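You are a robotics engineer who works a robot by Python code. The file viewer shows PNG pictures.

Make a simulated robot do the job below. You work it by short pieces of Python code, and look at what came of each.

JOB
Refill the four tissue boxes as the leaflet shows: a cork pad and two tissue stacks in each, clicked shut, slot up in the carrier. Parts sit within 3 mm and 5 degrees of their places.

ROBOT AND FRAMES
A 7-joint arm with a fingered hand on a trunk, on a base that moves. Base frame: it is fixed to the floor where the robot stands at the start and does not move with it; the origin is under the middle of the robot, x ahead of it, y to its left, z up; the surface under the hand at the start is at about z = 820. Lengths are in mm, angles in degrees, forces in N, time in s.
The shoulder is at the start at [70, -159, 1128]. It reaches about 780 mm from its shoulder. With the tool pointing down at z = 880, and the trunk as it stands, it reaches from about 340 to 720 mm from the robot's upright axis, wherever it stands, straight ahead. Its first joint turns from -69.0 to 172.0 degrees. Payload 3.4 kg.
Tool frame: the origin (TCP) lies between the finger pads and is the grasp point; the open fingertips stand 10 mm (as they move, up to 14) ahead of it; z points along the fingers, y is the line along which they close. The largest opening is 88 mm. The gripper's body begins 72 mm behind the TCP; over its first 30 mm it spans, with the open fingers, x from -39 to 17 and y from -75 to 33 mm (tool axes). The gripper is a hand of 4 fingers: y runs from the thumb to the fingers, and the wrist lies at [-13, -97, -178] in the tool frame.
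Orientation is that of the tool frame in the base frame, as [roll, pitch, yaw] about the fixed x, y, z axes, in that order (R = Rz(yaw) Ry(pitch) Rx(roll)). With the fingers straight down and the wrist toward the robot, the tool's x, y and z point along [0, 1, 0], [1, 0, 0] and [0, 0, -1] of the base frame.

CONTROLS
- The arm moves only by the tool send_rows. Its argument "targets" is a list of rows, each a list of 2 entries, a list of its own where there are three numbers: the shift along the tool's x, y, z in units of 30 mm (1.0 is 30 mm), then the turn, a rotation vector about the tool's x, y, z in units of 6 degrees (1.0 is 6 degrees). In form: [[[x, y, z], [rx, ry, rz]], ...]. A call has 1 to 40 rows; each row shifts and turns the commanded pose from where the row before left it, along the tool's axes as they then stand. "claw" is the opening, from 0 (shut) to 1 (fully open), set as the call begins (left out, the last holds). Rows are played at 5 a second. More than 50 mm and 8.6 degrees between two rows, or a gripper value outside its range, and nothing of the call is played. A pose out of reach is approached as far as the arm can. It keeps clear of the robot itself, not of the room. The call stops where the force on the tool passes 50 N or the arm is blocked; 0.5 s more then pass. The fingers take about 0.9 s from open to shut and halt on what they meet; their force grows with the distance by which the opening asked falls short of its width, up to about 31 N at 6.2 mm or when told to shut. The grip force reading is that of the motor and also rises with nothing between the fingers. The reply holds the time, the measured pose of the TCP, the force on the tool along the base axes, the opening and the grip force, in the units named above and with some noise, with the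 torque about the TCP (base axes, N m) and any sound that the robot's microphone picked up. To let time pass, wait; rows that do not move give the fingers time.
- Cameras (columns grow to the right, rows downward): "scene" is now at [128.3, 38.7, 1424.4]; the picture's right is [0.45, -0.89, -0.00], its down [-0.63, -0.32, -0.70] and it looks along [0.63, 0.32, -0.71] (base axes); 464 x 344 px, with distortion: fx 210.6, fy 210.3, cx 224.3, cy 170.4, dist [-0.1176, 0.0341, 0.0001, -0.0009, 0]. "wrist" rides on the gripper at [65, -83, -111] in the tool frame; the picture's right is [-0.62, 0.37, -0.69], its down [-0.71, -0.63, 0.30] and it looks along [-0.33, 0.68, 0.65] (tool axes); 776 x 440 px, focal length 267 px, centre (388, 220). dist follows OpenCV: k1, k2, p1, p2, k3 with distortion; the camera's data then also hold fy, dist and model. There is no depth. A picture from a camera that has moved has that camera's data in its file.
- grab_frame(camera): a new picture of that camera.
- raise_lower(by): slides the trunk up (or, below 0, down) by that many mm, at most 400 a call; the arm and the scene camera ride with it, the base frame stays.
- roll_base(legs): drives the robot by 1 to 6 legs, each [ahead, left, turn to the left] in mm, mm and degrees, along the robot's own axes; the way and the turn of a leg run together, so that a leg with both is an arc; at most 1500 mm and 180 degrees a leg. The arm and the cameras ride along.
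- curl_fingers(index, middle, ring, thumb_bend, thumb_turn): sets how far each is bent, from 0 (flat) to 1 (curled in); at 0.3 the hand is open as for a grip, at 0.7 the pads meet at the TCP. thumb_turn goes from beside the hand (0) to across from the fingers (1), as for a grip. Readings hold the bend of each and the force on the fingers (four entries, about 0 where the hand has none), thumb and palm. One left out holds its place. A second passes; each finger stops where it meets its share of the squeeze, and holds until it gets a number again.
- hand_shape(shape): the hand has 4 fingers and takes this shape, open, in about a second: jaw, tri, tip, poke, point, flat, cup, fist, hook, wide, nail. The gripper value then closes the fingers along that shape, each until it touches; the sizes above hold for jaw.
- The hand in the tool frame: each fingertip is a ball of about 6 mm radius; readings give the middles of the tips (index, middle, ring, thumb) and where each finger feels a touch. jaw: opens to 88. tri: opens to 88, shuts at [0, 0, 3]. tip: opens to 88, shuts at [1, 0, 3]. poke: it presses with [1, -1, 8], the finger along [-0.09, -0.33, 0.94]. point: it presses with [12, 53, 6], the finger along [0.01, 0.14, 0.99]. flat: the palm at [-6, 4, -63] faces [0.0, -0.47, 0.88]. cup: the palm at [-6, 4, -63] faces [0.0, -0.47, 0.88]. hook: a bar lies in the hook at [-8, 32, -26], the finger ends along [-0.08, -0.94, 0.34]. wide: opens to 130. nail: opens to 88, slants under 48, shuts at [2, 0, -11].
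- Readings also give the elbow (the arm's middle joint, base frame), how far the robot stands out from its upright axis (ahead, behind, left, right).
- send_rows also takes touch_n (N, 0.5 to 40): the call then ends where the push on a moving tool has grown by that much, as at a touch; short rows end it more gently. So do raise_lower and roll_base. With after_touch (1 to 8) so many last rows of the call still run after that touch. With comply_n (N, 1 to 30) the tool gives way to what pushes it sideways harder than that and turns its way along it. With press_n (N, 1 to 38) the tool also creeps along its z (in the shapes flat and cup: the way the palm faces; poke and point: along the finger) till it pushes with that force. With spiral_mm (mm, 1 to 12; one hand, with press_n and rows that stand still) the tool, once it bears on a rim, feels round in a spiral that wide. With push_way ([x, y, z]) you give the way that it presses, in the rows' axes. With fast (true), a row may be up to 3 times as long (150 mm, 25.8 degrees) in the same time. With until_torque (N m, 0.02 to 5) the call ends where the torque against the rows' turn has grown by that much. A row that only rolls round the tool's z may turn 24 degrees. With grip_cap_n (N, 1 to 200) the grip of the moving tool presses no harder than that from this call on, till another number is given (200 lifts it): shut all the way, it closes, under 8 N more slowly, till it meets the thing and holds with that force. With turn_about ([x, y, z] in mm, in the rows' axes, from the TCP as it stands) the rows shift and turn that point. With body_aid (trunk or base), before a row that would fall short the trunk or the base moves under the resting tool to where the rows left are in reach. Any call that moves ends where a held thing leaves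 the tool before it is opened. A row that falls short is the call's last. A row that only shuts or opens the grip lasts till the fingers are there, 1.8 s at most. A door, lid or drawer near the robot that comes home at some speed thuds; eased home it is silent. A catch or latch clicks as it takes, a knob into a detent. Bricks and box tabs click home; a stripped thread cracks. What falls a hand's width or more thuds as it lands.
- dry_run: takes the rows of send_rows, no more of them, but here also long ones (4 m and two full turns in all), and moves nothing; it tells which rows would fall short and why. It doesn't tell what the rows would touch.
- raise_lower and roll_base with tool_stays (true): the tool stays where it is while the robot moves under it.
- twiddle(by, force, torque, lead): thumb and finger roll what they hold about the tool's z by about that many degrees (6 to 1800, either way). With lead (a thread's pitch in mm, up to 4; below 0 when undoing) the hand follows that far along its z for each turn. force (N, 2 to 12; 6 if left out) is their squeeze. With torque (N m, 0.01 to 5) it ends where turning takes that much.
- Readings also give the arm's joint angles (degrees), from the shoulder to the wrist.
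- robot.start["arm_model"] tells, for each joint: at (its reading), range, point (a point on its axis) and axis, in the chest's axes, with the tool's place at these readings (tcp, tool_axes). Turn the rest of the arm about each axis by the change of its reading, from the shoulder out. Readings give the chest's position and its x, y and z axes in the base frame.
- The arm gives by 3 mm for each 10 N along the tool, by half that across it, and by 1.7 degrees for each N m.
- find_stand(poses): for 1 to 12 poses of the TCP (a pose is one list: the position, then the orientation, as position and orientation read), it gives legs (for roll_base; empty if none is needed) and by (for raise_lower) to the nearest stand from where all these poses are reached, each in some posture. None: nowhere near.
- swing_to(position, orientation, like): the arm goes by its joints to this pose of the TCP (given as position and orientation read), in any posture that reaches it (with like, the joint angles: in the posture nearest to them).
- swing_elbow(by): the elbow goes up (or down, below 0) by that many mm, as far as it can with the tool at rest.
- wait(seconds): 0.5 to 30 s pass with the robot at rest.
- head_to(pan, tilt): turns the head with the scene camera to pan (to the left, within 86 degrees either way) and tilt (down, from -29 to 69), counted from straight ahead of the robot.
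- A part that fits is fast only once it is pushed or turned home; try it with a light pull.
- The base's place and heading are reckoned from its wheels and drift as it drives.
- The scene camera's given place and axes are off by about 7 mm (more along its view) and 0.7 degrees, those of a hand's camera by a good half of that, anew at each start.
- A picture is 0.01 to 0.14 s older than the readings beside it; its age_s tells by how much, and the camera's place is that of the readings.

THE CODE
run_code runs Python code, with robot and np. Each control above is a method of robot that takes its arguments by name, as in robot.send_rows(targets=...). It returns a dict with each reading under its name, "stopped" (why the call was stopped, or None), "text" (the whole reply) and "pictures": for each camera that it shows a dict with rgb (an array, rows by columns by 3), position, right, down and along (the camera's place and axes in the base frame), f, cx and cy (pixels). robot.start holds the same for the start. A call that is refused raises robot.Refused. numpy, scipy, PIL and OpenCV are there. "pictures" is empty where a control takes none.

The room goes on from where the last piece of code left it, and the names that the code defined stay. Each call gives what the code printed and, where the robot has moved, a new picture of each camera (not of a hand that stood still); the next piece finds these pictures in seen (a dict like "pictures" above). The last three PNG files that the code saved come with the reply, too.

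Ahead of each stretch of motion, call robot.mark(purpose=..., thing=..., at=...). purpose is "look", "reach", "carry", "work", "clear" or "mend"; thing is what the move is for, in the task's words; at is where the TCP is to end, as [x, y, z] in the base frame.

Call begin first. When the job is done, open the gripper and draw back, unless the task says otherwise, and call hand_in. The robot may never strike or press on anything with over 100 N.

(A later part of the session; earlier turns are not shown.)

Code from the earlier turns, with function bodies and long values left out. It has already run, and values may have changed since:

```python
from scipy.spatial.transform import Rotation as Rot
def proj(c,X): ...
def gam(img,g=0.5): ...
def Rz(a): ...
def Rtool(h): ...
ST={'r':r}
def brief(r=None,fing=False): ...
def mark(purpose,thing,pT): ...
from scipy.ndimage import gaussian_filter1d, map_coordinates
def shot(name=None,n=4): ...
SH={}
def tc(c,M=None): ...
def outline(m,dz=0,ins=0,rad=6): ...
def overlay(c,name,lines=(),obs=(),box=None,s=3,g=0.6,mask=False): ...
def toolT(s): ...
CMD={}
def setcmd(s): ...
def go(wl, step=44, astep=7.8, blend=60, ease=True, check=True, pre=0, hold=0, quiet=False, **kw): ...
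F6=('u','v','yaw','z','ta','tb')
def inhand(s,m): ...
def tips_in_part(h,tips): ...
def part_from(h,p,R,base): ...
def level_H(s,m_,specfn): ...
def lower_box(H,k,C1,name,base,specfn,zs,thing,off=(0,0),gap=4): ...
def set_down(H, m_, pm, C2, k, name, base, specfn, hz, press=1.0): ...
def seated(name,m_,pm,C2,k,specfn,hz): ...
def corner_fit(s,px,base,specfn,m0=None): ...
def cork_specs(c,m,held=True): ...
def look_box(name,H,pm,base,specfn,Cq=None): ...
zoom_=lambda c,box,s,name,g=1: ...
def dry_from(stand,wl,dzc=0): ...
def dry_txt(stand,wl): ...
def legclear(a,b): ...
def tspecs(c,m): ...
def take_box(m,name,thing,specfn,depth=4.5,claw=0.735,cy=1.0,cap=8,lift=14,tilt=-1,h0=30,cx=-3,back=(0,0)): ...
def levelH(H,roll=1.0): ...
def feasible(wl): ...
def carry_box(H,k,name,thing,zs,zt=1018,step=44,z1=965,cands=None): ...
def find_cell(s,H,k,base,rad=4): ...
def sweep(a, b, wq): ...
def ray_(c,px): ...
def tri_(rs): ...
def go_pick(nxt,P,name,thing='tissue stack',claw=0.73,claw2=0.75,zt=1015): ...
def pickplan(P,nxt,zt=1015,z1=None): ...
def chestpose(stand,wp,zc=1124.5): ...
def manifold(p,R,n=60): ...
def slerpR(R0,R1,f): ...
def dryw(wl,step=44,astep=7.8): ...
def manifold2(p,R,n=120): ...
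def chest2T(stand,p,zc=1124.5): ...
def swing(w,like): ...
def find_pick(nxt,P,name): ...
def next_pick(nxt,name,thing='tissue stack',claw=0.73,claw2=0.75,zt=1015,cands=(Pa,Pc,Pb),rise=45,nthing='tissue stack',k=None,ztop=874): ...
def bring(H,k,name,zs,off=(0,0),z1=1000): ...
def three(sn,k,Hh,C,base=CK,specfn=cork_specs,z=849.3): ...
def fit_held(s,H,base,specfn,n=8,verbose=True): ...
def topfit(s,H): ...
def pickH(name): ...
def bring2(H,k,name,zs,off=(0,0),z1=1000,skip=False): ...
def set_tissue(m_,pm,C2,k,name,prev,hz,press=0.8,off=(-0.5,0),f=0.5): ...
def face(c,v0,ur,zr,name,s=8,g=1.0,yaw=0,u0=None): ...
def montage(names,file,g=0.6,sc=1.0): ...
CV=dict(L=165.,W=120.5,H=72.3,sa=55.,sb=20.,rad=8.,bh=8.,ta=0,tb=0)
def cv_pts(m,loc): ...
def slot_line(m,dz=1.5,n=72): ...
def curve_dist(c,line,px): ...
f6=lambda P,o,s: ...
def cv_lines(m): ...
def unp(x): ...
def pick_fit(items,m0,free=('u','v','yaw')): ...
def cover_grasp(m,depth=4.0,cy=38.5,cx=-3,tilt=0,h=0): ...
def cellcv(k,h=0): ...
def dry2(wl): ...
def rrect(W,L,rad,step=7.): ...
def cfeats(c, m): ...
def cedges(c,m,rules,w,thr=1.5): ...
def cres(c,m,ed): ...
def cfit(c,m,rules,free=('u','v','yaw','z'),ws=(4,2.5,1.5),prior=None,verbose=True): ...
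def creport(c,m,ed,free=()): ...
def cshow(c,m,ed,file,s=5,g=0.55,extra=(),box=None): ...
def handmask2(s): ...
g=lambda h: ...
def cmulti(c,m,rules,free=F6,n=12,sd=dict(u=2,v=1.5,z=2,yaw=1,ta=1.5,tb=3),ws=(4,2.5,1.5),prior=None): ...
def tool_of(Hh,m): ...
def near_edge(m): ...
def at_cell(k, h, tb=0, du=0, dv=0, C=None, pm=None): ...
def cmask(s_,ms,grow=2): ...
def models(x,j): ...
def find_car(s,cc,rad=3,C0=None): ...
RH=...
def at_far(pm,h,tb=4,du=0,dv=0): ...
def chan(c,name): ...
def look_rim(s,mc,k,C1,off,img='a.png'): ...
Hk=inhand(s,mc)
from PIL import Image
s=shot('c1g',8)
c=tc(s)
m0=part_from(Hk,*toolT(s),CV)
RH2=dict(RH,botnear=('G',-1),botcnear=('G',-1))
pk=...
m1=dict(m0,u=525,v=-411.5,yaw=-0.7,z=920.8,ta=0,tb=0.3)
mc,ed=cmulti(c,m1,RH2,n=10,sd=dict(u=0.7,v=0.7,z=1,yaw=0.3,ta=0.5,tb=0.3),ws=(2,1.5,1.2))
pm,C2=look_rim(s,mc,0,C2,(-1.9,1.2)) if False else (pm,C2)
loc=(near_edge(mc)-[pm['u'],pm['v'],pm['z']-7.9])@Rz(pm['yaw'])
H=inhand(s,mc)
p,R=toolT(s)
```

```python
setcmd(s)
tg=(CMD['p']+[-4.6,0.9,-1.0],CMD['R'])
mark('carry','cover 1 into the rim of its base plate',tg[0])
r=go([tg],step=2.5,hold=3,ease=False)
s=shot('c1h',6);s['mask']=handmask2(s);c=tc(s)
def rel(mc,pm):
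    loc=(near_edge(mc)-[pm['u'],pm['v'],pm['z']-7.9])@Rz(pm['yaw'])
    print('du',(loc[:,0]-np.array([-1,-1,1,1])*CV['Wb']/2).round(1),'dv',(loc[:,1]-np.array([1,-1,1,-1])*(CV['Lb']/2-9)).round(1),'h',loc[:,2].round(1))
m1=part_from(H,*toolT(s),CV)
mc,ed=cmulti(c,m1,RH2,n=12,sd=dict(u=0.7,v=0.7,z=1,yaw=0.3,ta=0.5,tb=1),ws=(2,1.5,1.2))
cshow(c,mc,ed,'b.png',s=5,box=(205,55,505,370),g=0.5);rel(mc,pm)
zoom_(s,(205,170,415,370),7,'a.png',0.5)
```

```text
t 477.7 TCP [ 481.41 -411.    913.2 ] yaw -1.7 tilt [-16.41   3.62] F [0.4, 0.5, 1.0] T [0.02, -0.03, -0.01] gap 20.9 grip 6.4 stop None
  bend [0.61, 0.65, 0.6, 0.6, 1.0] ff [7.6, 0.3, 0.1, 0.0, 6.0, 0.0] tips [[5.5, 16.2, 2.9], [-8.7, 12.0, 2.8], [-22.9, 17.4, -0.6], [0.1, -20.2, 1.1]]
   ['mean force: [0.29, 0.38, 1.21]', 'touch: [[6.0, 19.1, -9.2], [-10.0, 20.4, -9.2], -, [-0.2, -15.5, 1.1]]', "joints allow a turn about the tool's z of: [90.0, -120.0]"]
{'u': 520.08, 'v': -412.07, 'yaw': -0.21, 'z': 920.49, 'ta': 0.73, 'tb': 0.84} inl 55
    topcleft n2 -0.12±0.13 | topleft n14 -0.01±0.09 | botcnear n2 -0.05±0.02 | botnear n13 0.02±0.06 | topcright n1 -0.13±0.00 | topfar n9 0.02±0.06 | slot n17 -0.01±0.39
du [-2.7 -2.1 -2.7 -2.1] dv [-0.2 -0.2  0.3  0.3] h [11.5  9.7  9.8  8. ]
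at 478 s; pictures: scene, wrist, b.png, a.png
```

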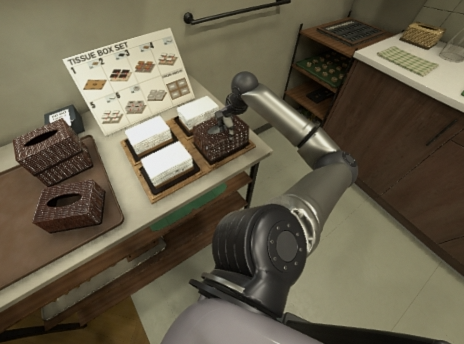

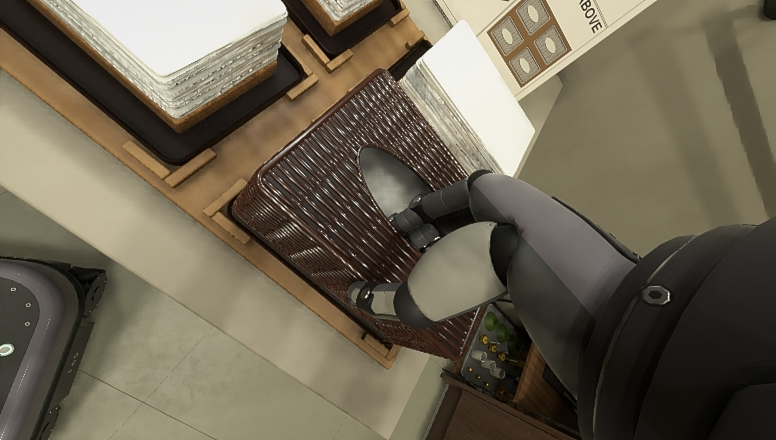

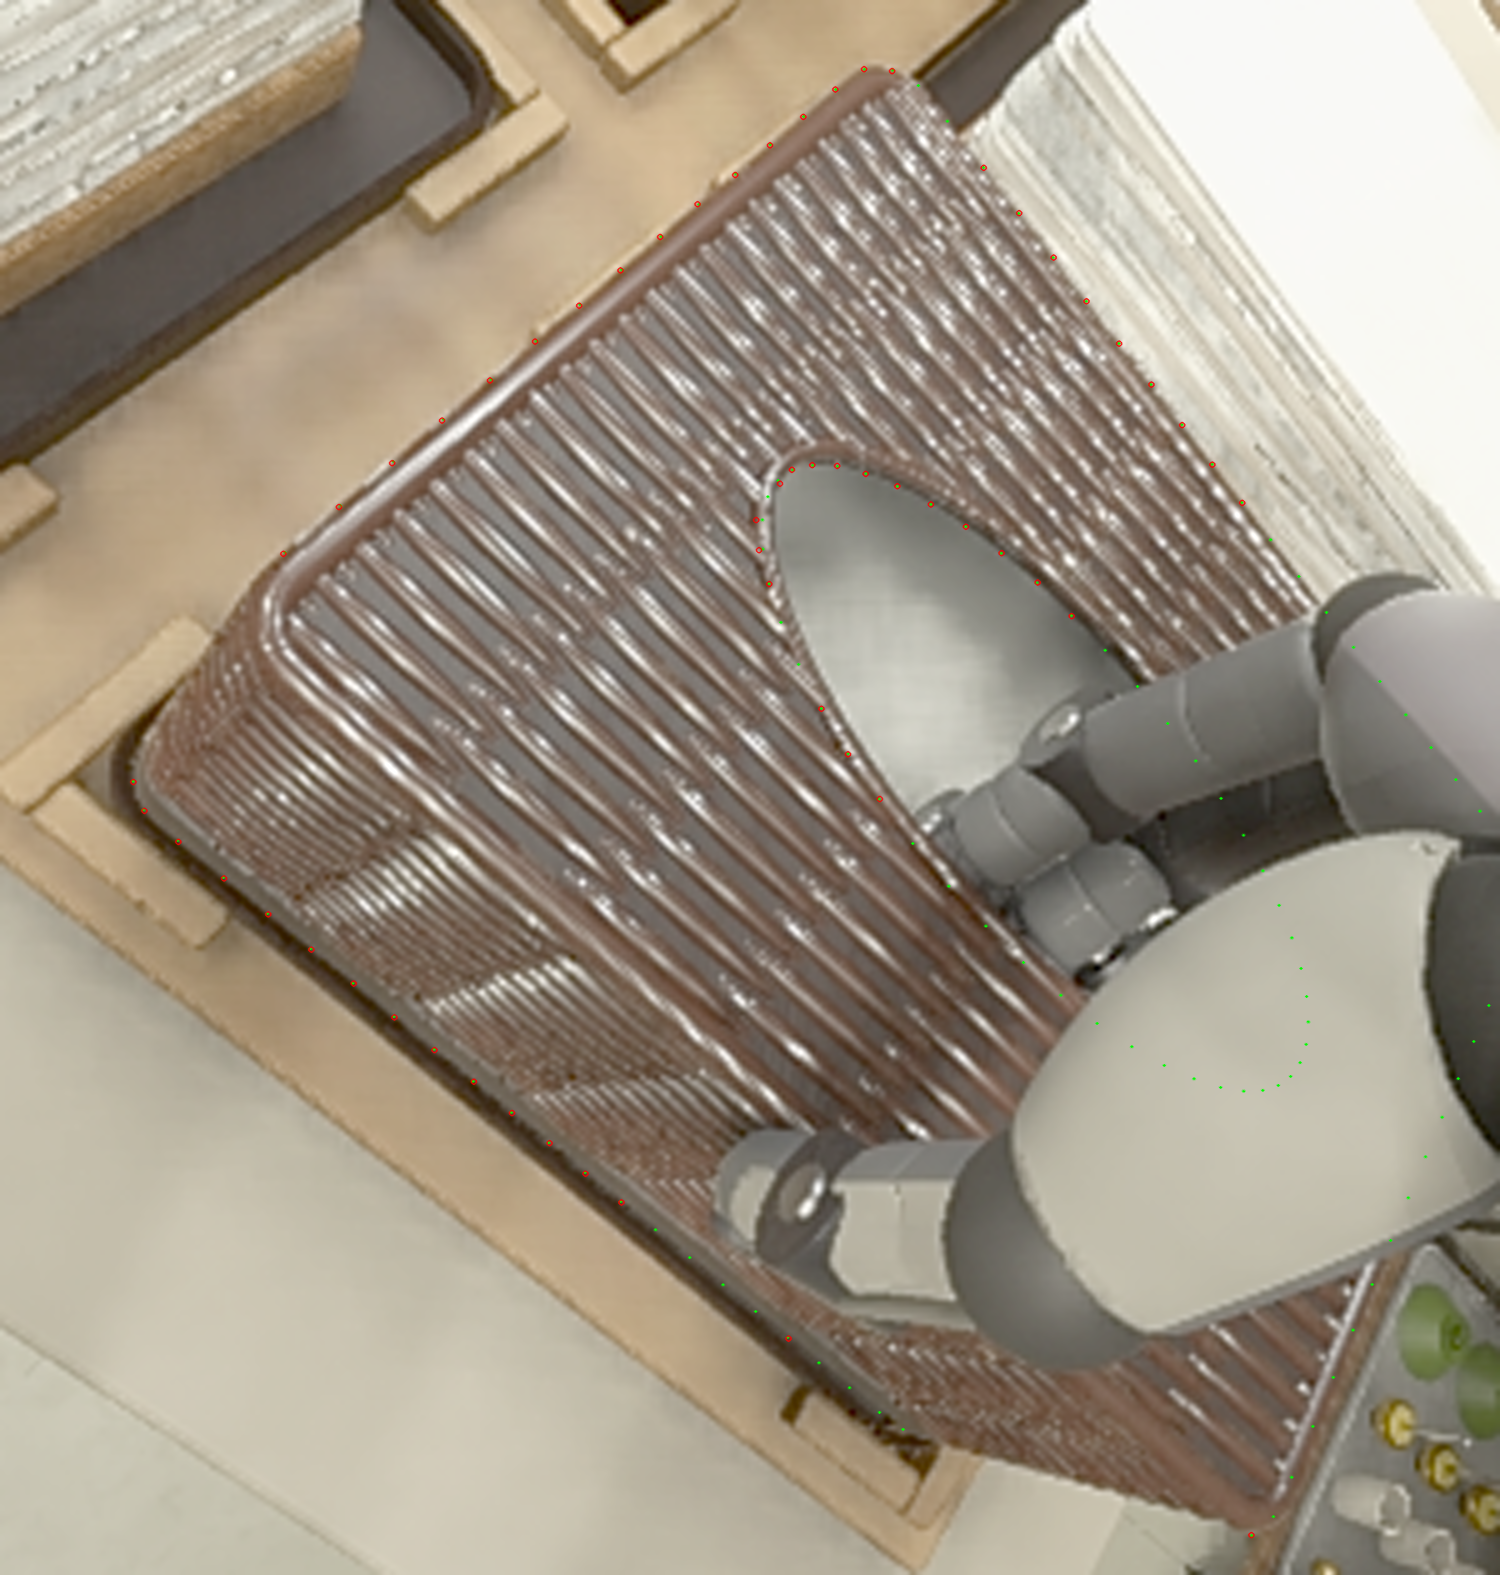

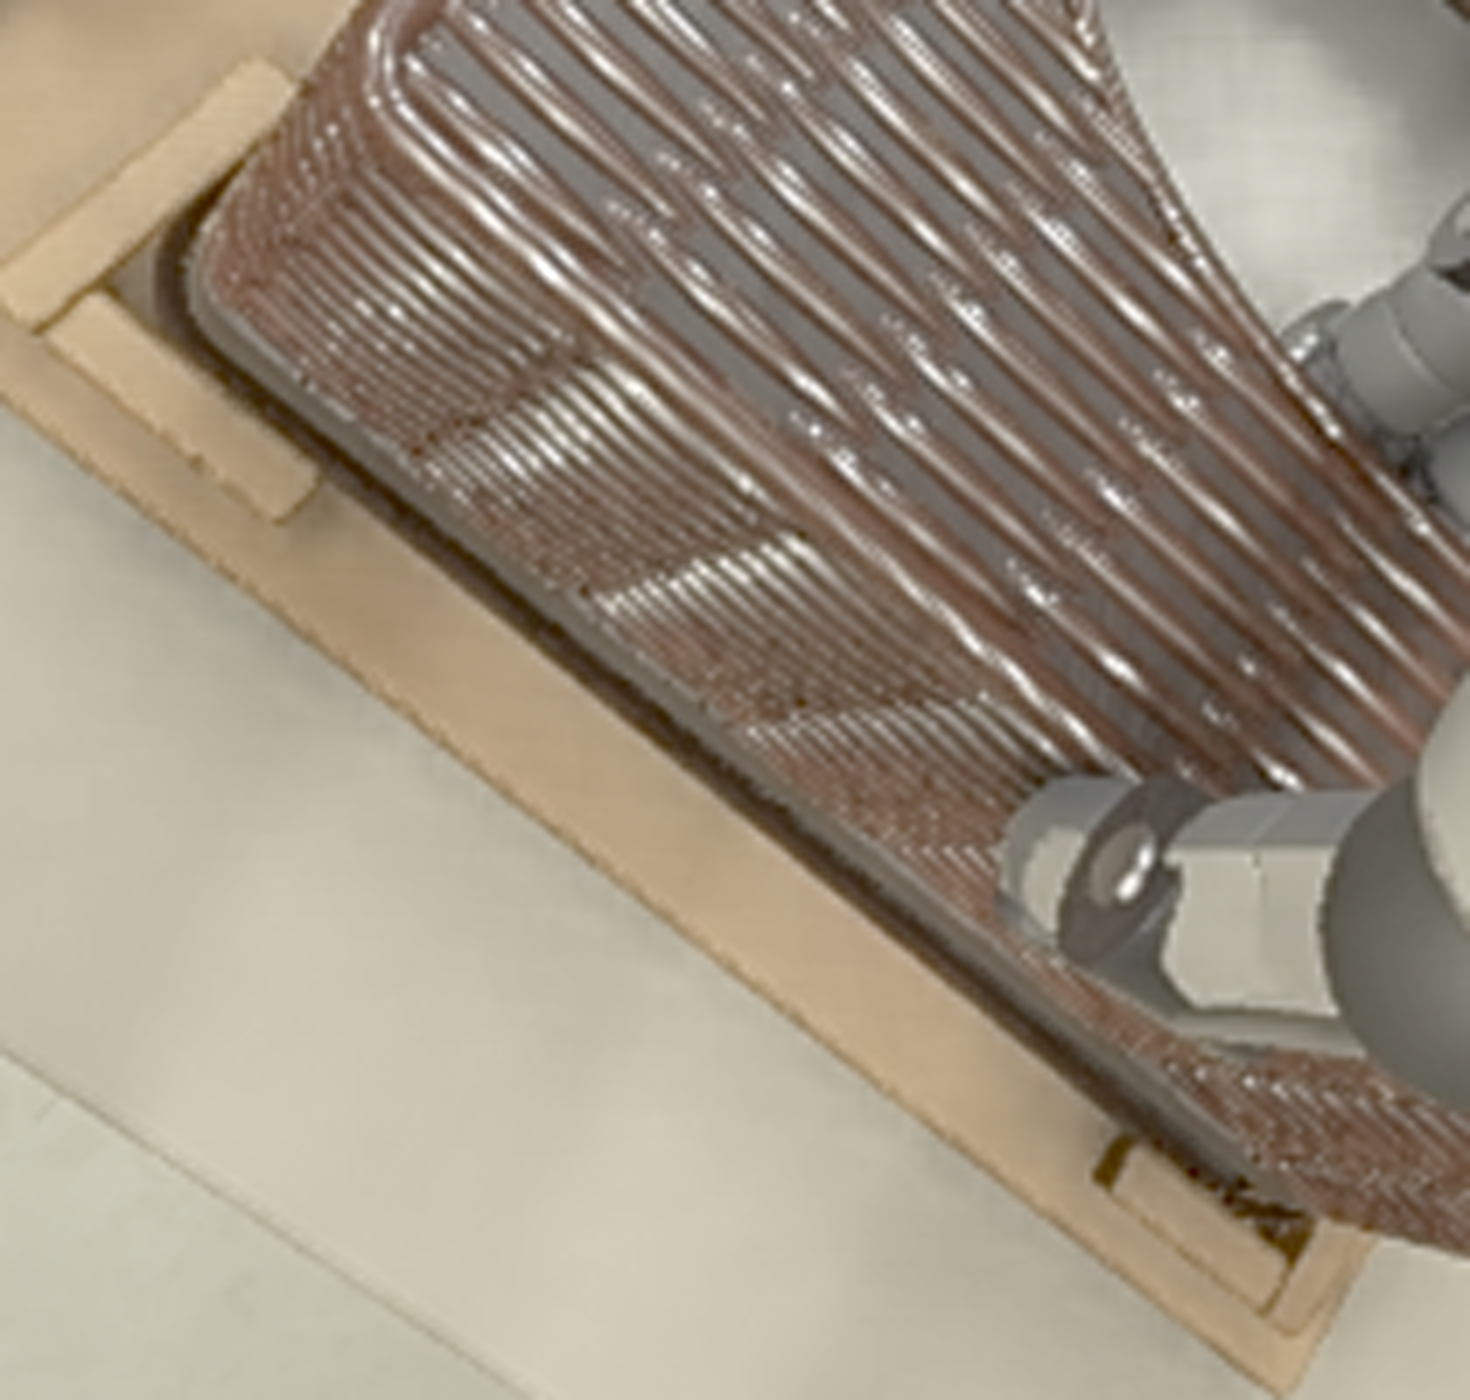

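```python
s0=SH['c1g'];c0=tc(s0);print(c0['position'])
mg=part_from(H,*toolT(s0),CV)
overlay(c0,'a.png',[outline(pm,ins=2.3,rad=8),outline(pm,ins=0,rad=10),cv_lines(mg)[1]],box=(210,180,270,240),s=22,g=0.4)
overlay(c0,'b.png',[outline(pm,ins=2.3,rad=8),outline(pm,ins=0,rad=10),cv_lines(mg)[1]],box=(350,310,410,370),s=22,g=0.4)
```

```text
[ 437.64 -350.54 1049.42]
at 478 s; pictures: a.png, b.png
```

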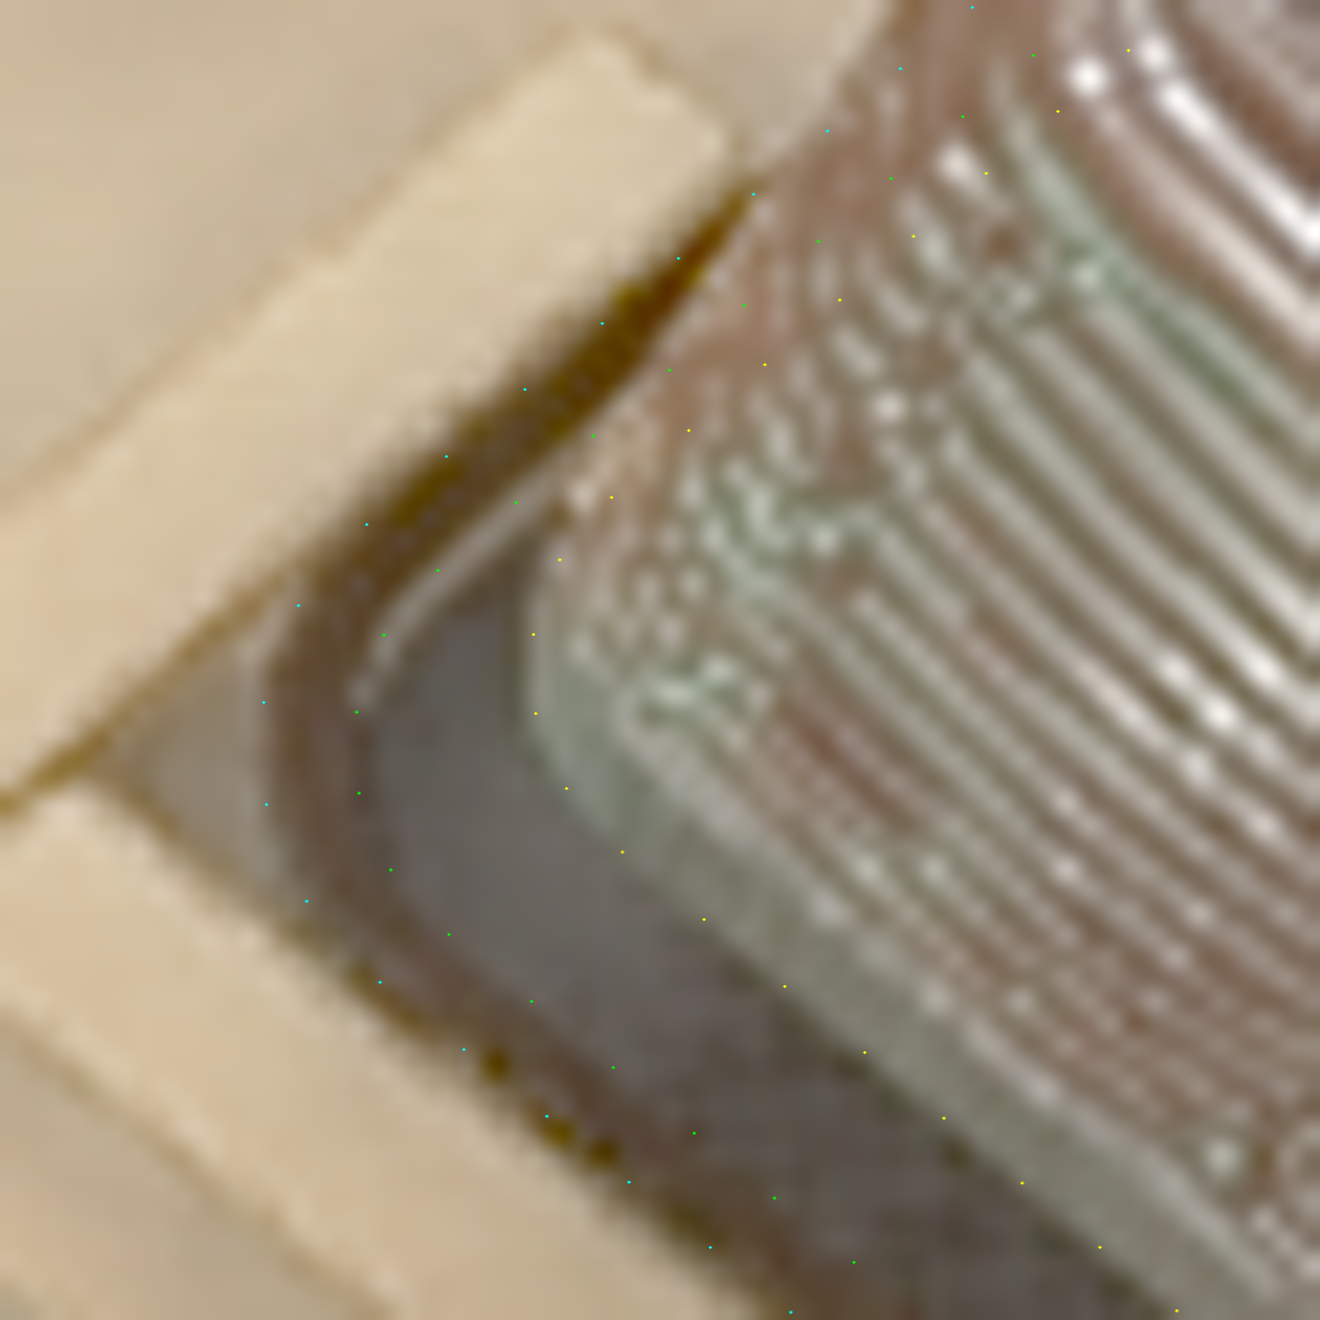

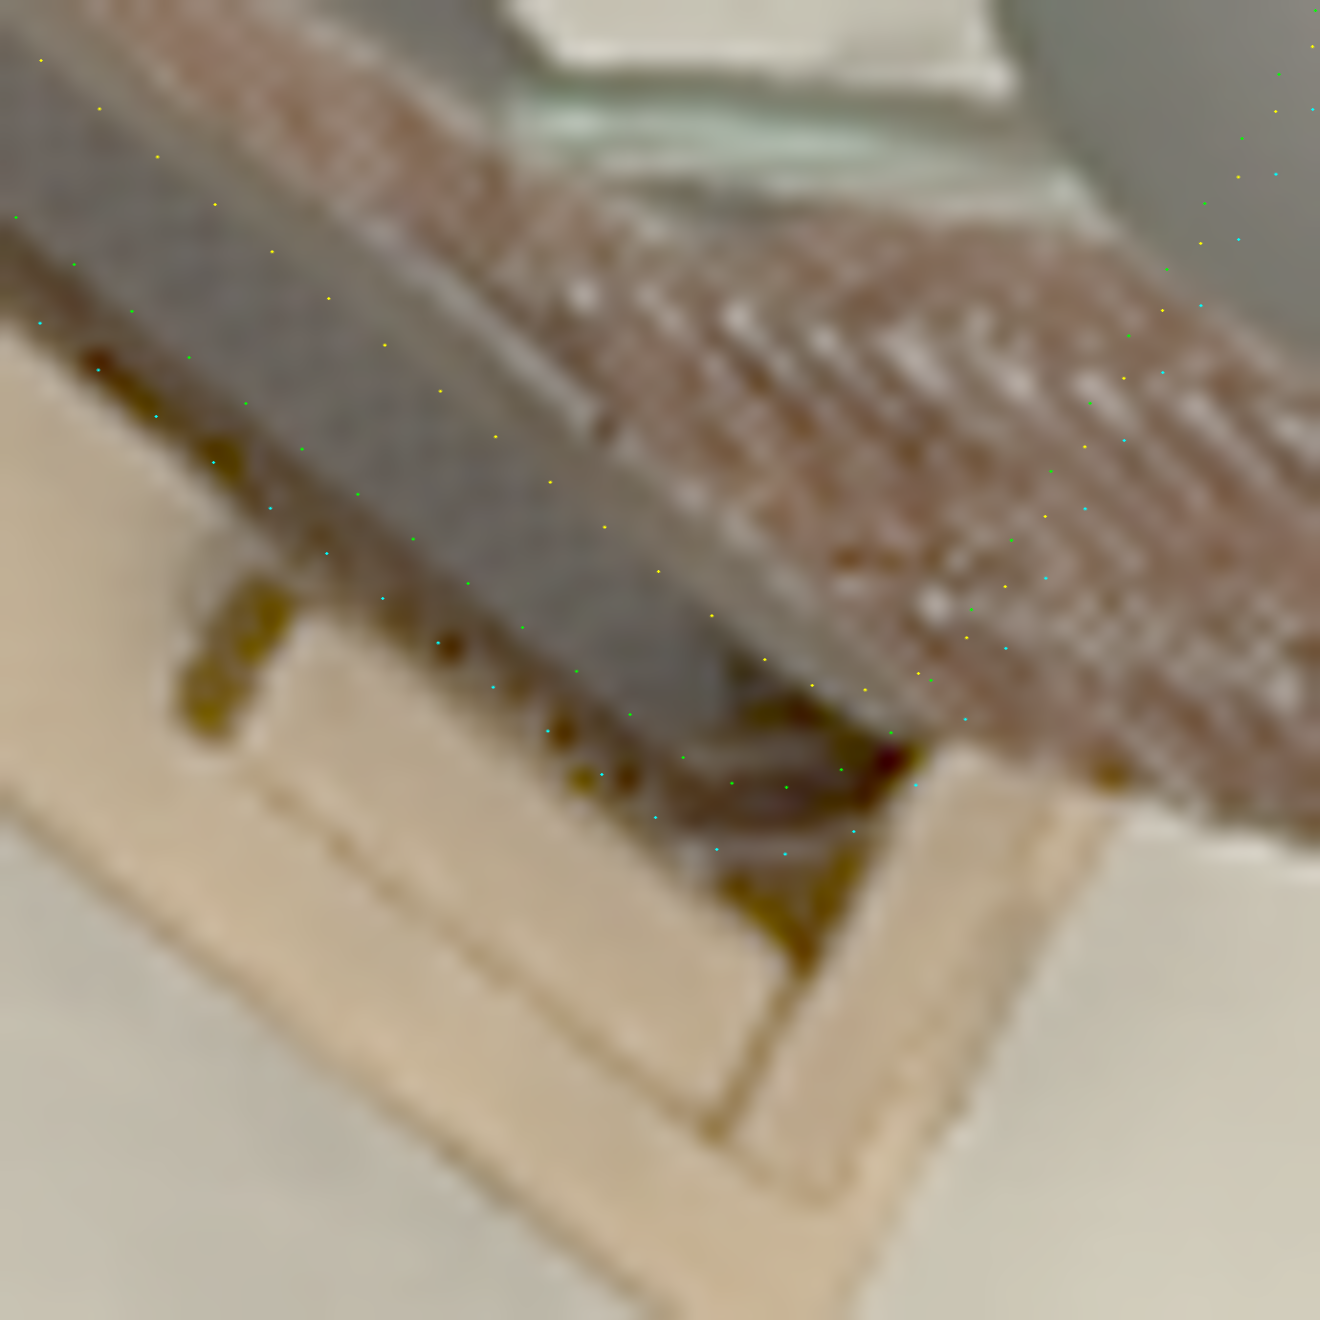

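```python
setcmd(s);p0=CMD['p'].copy()
r=go([(p0+[2.3,0,0.3],CMD['R']),(p0+[2.3,0,-2.2],CMD['R'])],step=1.5,hold=3,ease=False,blend=0.3)
s=shot('c1i',6);s['mask']=handmask2(s);c=tc(s)
m1=part_from(inhand(SH['c1h'],mc),*toolT(s),CV)
mc,ed=cmulti(c,m1,RH2,n=12,sd=dict(u=0.7,v=0.7,z=1,yaw=0.3,ta=0.5,tb=1),ws=(2,1.5,1.2))
cshow(c,mc,ed,'b.png',s=5,box=(205,55,505,370),g=0.5);rel(mc,pm)
zoom_(s,(205,170,415,370),7,'a.png',0.5)
```

```text
t 479.2 TCP [ 483.08 -410.22  912.  ] yaw -1.6 tilt [-16.42   3.59] F [0.1, -0.8, 2.6] T [-0.05, 0.0, -0.04] gap 22.2 grip 6.0 stop None
  bend [0.64, 0.66, 0.6, 0.57, 1.0] ff [9.1, 0.1, 0.0, 0.0, 5.6, 0.1] tips [[4.5, 14.1, 2.6], [-9.0, 11.0, 3.1], [-22.9, 17.4, -0.6], [1.0, -20.9, 1.7]]
   ['mean force: [0.25, -0.39, 3.27]', 'touch: [[5.6, 19.6, -9.7], -, -, [1.3, -16.8, 1.1]]', "joints allow a turn about the tool's z of: [90.0, -120.0]"]
{'u': 524.09, 'v': -411.37, 'yaw': -1.56, 'z': 918.57, 'ta': -0.5, 'tb': 1.07} inl 46
    topcleft n3 -0.05±0.75 | topleft n14 -0.00±0.09 | botcnear n1 -0.04±0.00 | botnear n12 -0.00±0.15 | topcright n1 0.08±0.00 | topright n1 0.04±0.00 | topfar n4 -0.54±0.58 | slot n18 0.02±0.47
du [ 2.7 -0.1  2.7 -0.2] dv [ 0.3  0.3 -2.  -2. ] h [8.3 9.6 6.1 7.4]
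at 479 s; pictures: scene, wrist, b.png, a.png
```

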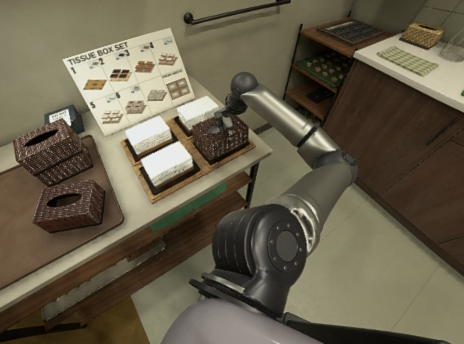

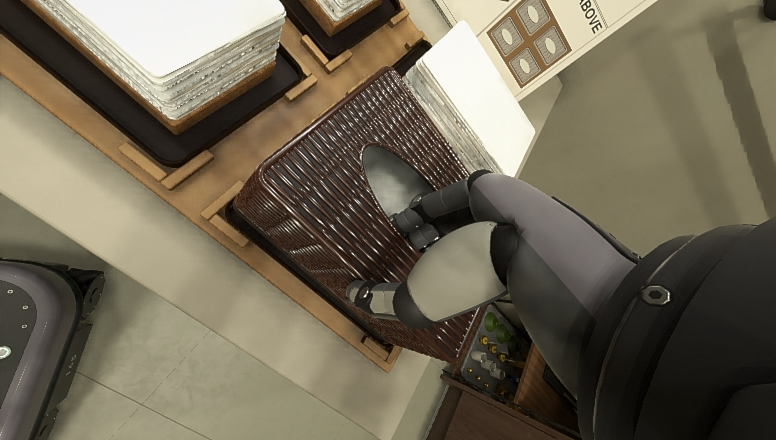

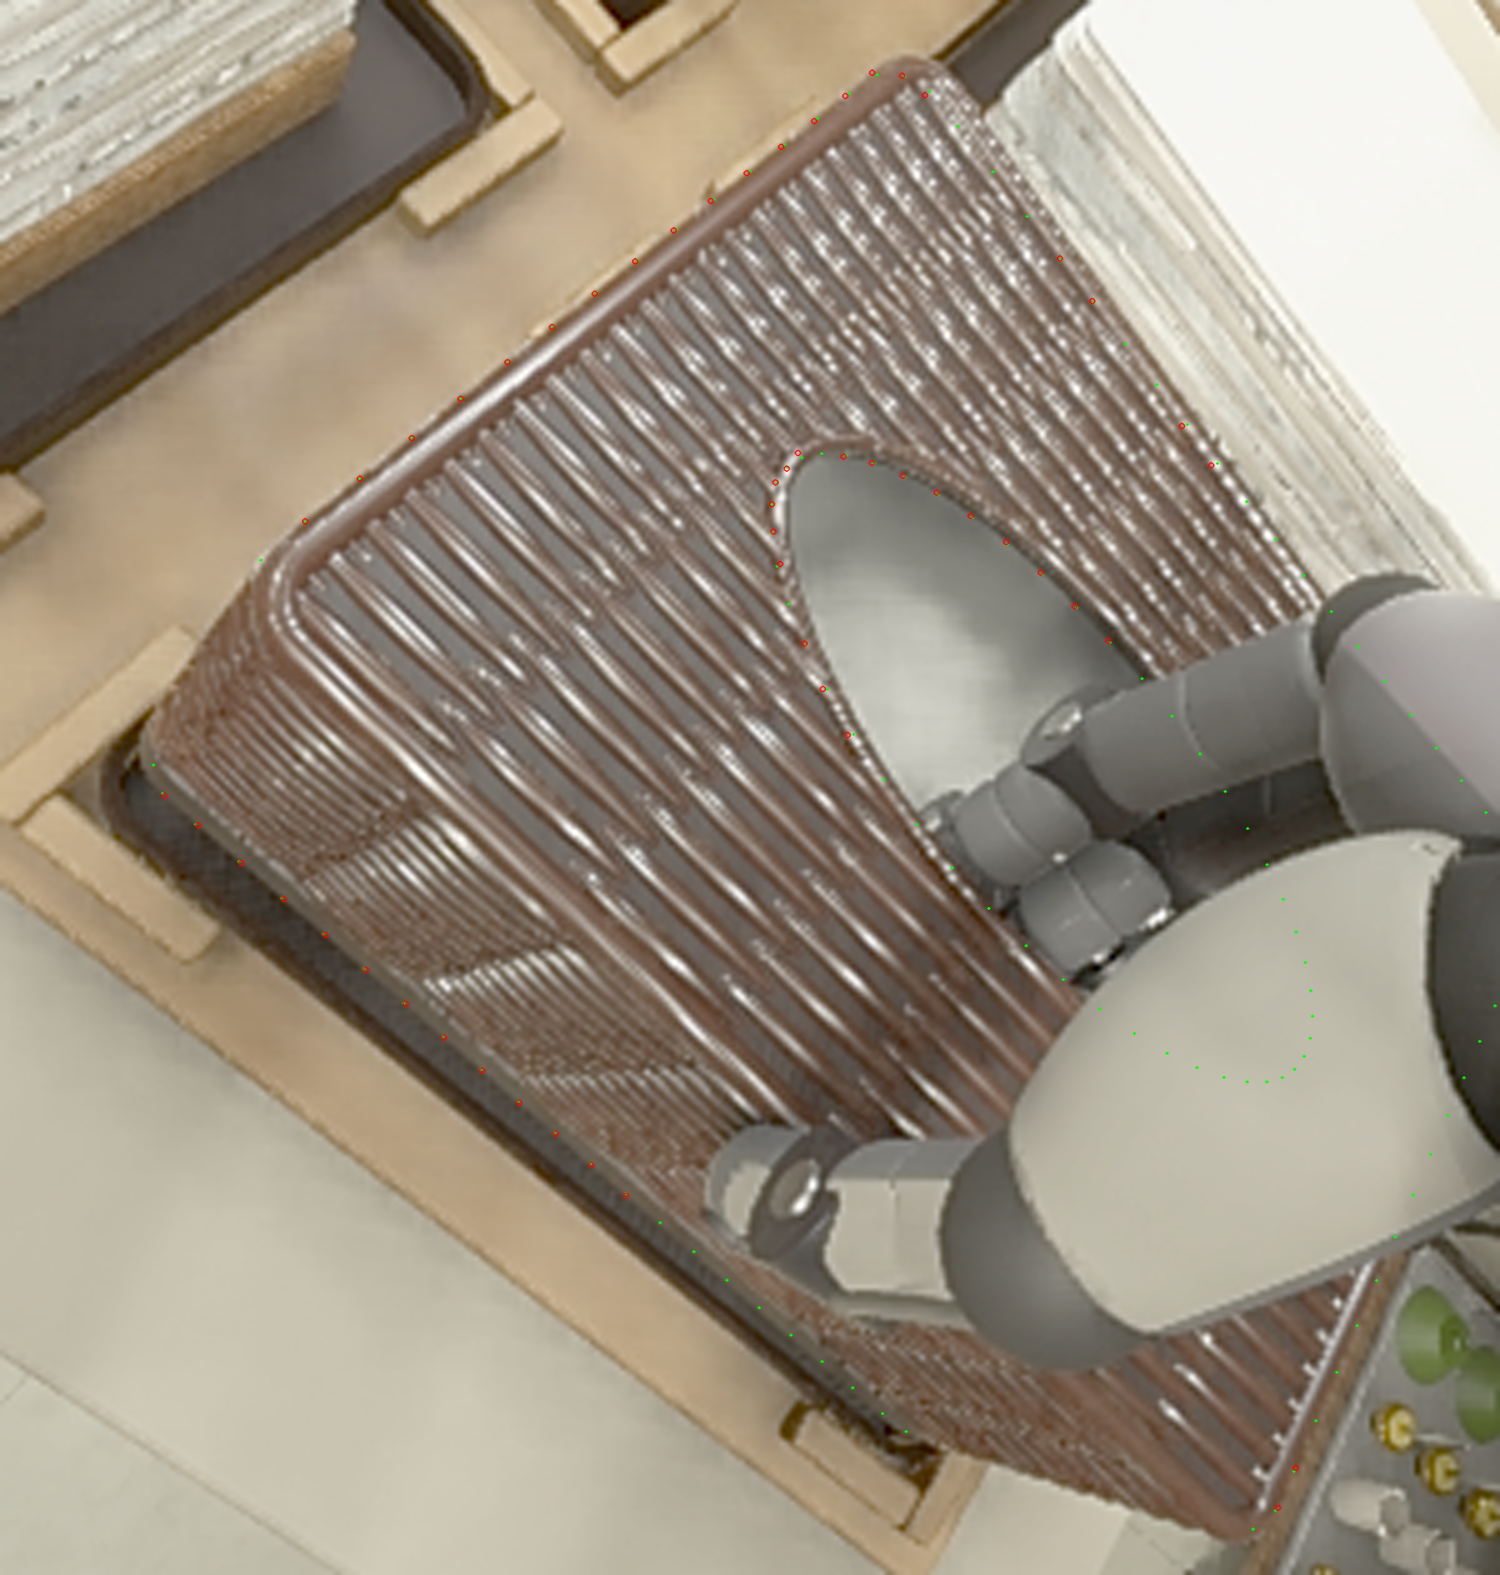

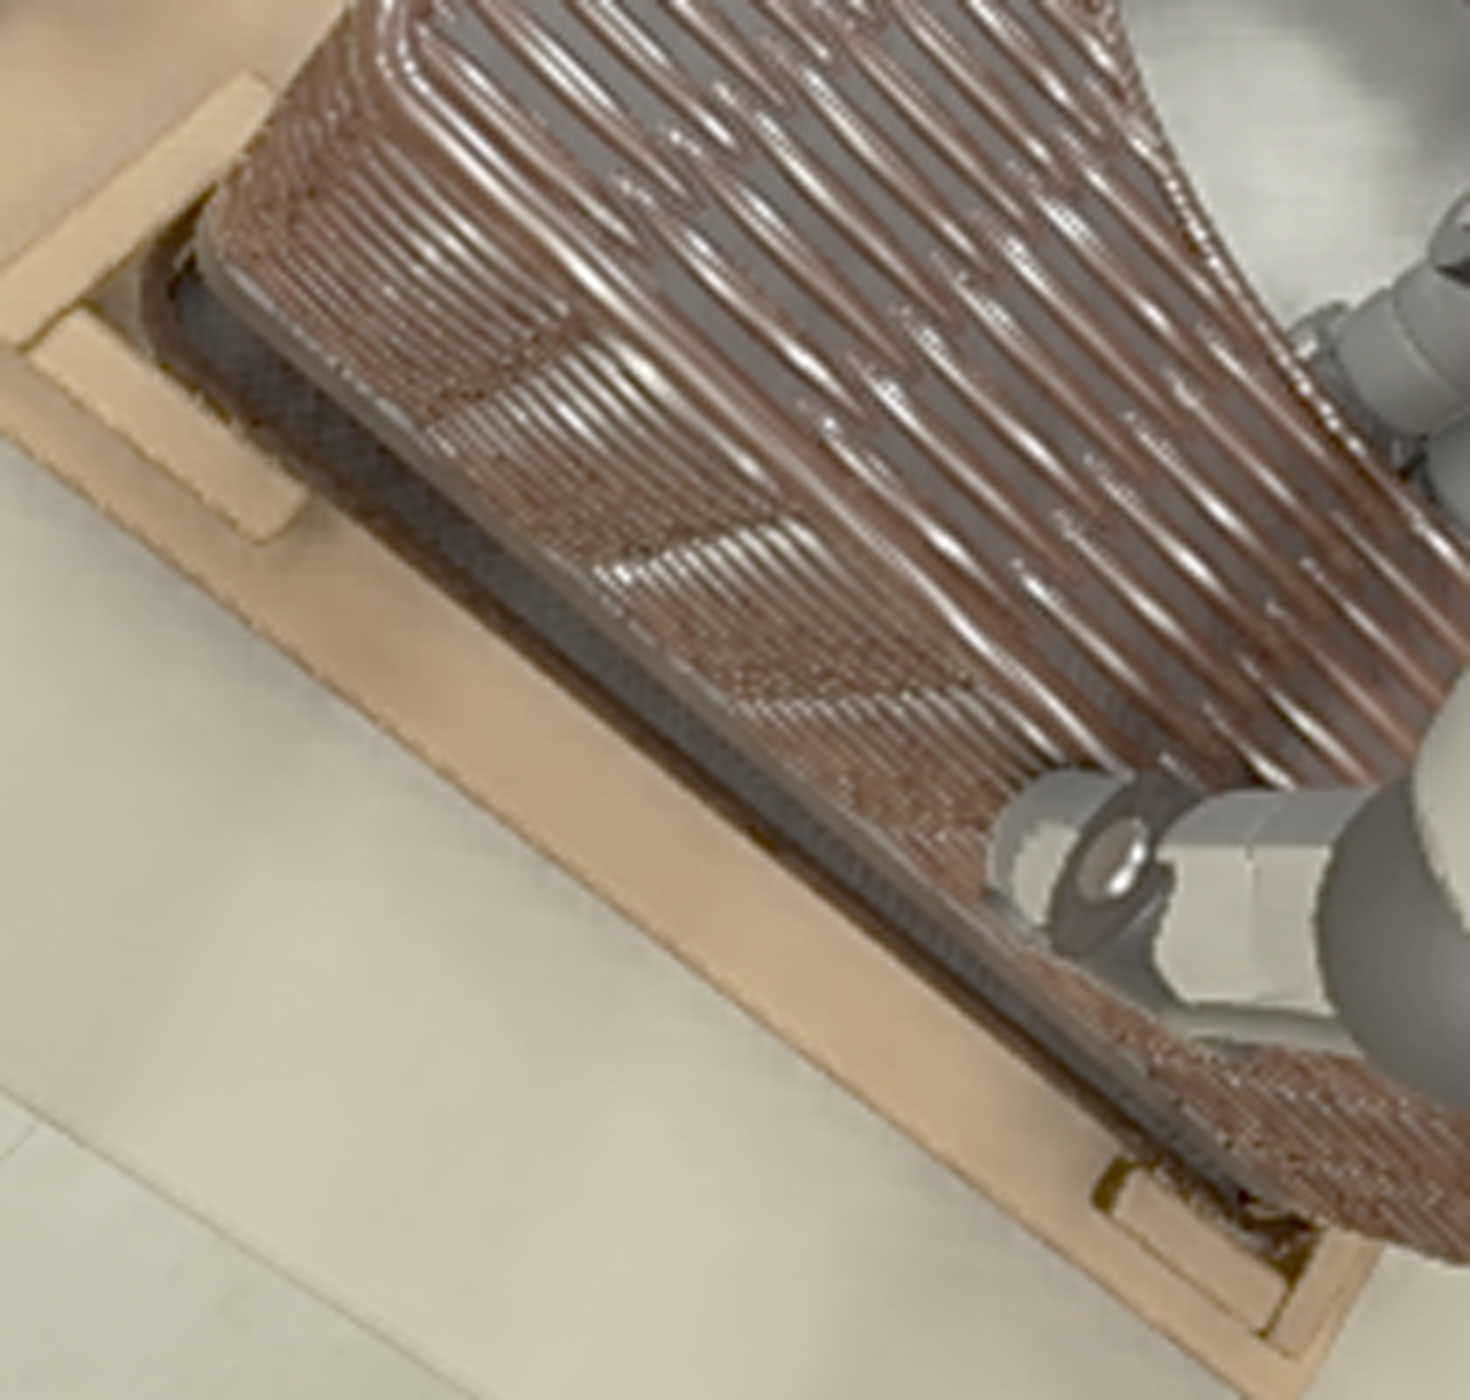

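```python
from scipy.ndimage import gaussian_filter
def ortho(s_,z,ur,vr,res=0.25):
    c_=tc(s_);U,V=np.meshgrid(np.arange(ur[1],ur[0],-res),np.arange(vr[1],vr[0],-res),indexing='ij')
    q=proj(c_,np.c_[U.ravel(),V.ravel(),np.full(U.size,z)]);g=s_['rgb'].astype(float).mean(2)
    return map_coordinates(g,[q[:,1],q[:,0]],order=3,mode='nearest').reshape(U.shape)
ims=[]
for n in ('c1g','c1h','c1i'):
    o=ortho(SH[n],899,(510,565),(-415,-358));hp=np.log(gaussian_filter(o,1.2)/gaussian_filter(o,14))
    ims.append(np.clip(128+hp*3000,0,255).astype(np.uint8))
Image.fromarray(np.hstack(ims)).resize((ims[0].shape[1]*3*2,ims[0].shape[0]*2),Image.BICUBIC).save('a.png')
print([k for k in SH if k.startswith('c1')])
```

```text
['c1_', 'c10', 'c1a', 'c1b', 'c1b2', 'c1c', 'c1c2', 'c1c3', 'c1d', 'c1e', 'c1f', 'c1g', 'c1h', 'c1i']
at 479 s; pictures: a.png
```

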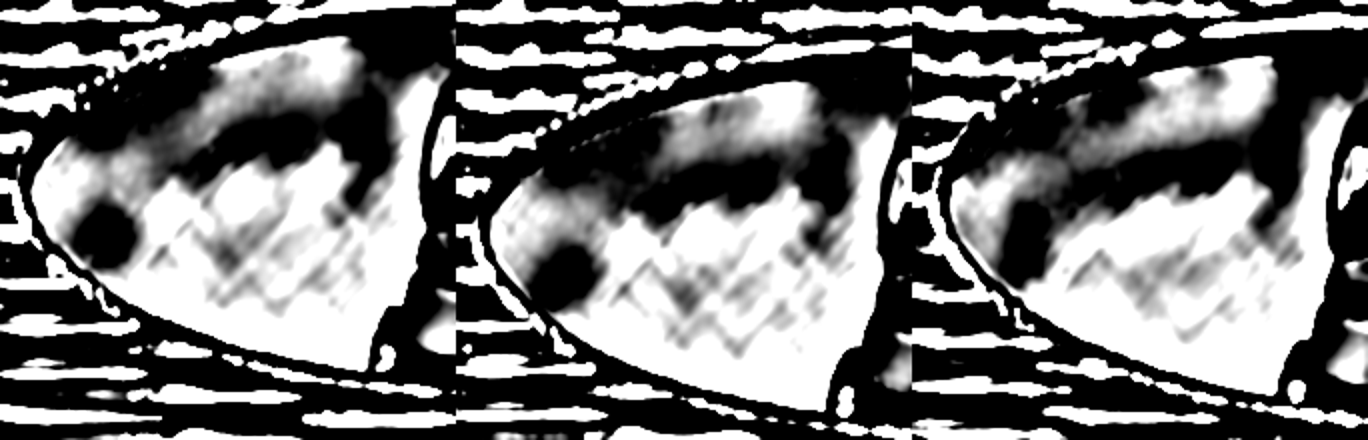

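```python
for n in ('c1c3','c1d','c1e','c1f'):
    p,R=toolT(SH[n]);print(n,p,np.degrees(R[:2,2]),SH[n]['r']['fingertips'],SH[n]['r']['finger forces'],[l for l in SH[n]['r']['text'].split('\n') if l.startswith(('touch','mean'))])
Image.fromarray(np.vstack([np.hstack([gam(SH[a]['rgb'],0.8) for a in ('c1c3','c1d')]),np.hstack([gam(SH[a]['rgb'],0.8) for a in ('c1e','c1f')])])).save('a.png')
print(list(SH.keys()))
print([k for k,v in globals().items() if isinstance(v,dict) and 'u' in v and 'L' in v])
```

```text
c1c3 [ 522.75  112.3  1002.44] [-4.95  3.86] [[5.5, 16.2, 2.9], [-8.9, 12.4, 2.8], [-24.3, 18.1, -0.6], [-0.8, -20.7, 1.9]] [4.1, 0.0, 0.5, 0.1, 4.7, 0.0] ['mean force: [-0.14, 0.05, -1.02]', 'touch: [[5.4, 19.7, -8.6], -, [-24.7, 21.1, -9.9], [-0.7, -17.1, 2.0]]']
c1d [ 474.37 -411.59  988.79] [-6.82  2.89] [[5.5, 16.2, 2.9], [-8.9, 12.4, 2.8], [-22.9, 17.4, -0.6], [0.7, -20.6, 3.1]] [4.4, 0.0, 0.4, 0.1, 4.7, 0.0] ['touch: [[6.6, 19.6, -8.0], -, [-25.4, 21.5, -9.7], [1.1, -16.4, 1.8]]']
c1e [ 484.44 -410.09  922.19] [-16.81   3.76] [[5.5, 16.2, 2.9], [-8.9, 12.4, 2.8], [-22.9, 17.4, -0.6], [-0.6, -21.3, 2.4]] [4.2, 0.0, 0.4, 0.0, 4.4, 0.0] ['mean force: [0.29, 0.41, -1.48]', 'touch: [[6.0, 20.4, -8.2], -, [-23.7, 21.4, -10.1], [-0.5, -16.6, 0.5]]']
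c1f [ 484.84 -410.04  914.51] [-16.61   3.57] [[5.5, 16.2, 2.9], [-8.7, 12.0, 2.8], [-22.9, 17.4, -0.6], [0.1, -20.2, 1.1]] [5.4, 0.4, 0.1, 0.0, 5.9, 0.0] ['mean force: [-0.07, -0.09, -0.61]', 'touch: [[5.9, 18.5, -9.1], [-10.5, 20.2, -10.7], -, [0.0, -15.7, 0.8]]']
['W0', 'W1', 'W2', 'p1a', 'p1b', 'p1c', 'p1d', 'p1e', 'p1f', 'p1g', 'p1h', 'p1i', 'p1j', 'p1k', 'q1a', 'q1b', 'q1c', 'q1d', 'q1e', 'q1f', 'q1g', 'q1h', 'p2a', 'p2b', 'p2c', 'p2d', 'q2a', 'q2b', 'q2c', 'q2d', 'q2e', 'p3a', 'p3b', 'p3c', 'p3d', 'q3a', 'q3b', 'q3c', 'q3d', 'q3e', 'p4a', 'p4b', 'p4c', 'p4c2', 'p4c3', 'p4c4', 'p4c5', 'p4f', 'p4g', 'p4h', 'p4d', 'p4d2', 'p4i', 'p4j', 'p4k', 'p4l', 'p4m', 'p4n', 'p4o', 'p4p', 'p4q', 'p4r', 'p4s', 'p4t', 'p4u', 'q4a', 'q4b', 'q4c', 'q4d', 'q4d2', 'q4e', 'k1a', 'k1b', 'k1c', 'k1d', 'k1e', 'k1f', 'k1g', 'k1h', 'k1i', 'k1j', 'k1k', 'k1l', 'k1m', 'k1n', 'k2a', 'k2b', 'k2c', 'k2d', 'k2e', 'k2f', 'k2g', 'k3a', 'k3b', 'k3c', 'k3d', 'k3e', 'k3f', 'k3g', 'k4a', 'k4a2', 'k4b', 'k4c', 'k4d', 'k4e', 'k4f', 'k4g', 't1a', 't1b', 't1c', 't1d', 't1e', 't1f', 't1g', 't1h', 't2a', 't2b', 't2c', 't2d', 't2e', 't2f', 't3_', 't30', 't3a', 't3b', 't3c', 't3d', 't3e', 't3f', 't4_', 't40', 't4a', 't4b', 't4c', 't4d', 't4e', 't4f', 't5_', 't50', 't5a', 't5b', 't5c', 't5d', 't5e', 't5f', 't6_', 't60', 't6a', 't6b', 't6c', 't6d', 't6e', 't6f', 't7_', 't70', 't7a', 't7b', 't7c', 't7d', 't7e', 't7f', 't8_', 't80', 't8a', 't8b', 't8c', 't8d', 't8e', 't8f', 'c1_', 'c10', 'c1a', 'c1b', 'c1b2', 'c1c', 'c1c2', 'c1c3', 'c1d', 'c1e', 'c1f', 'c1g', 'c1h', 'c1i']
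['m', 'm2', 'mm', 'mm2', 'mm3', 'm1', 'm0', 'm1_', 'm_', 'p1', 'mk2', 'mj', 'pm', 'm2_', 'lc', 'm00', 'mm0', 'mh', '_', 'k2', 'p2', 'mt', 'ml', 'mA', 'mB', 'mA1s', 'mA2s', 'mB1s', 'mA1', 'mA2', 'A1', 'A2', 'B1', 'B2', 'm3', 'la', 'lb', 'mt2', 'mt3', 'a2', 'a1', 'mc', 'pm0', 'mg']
at 479 s; pictures: a.png
```

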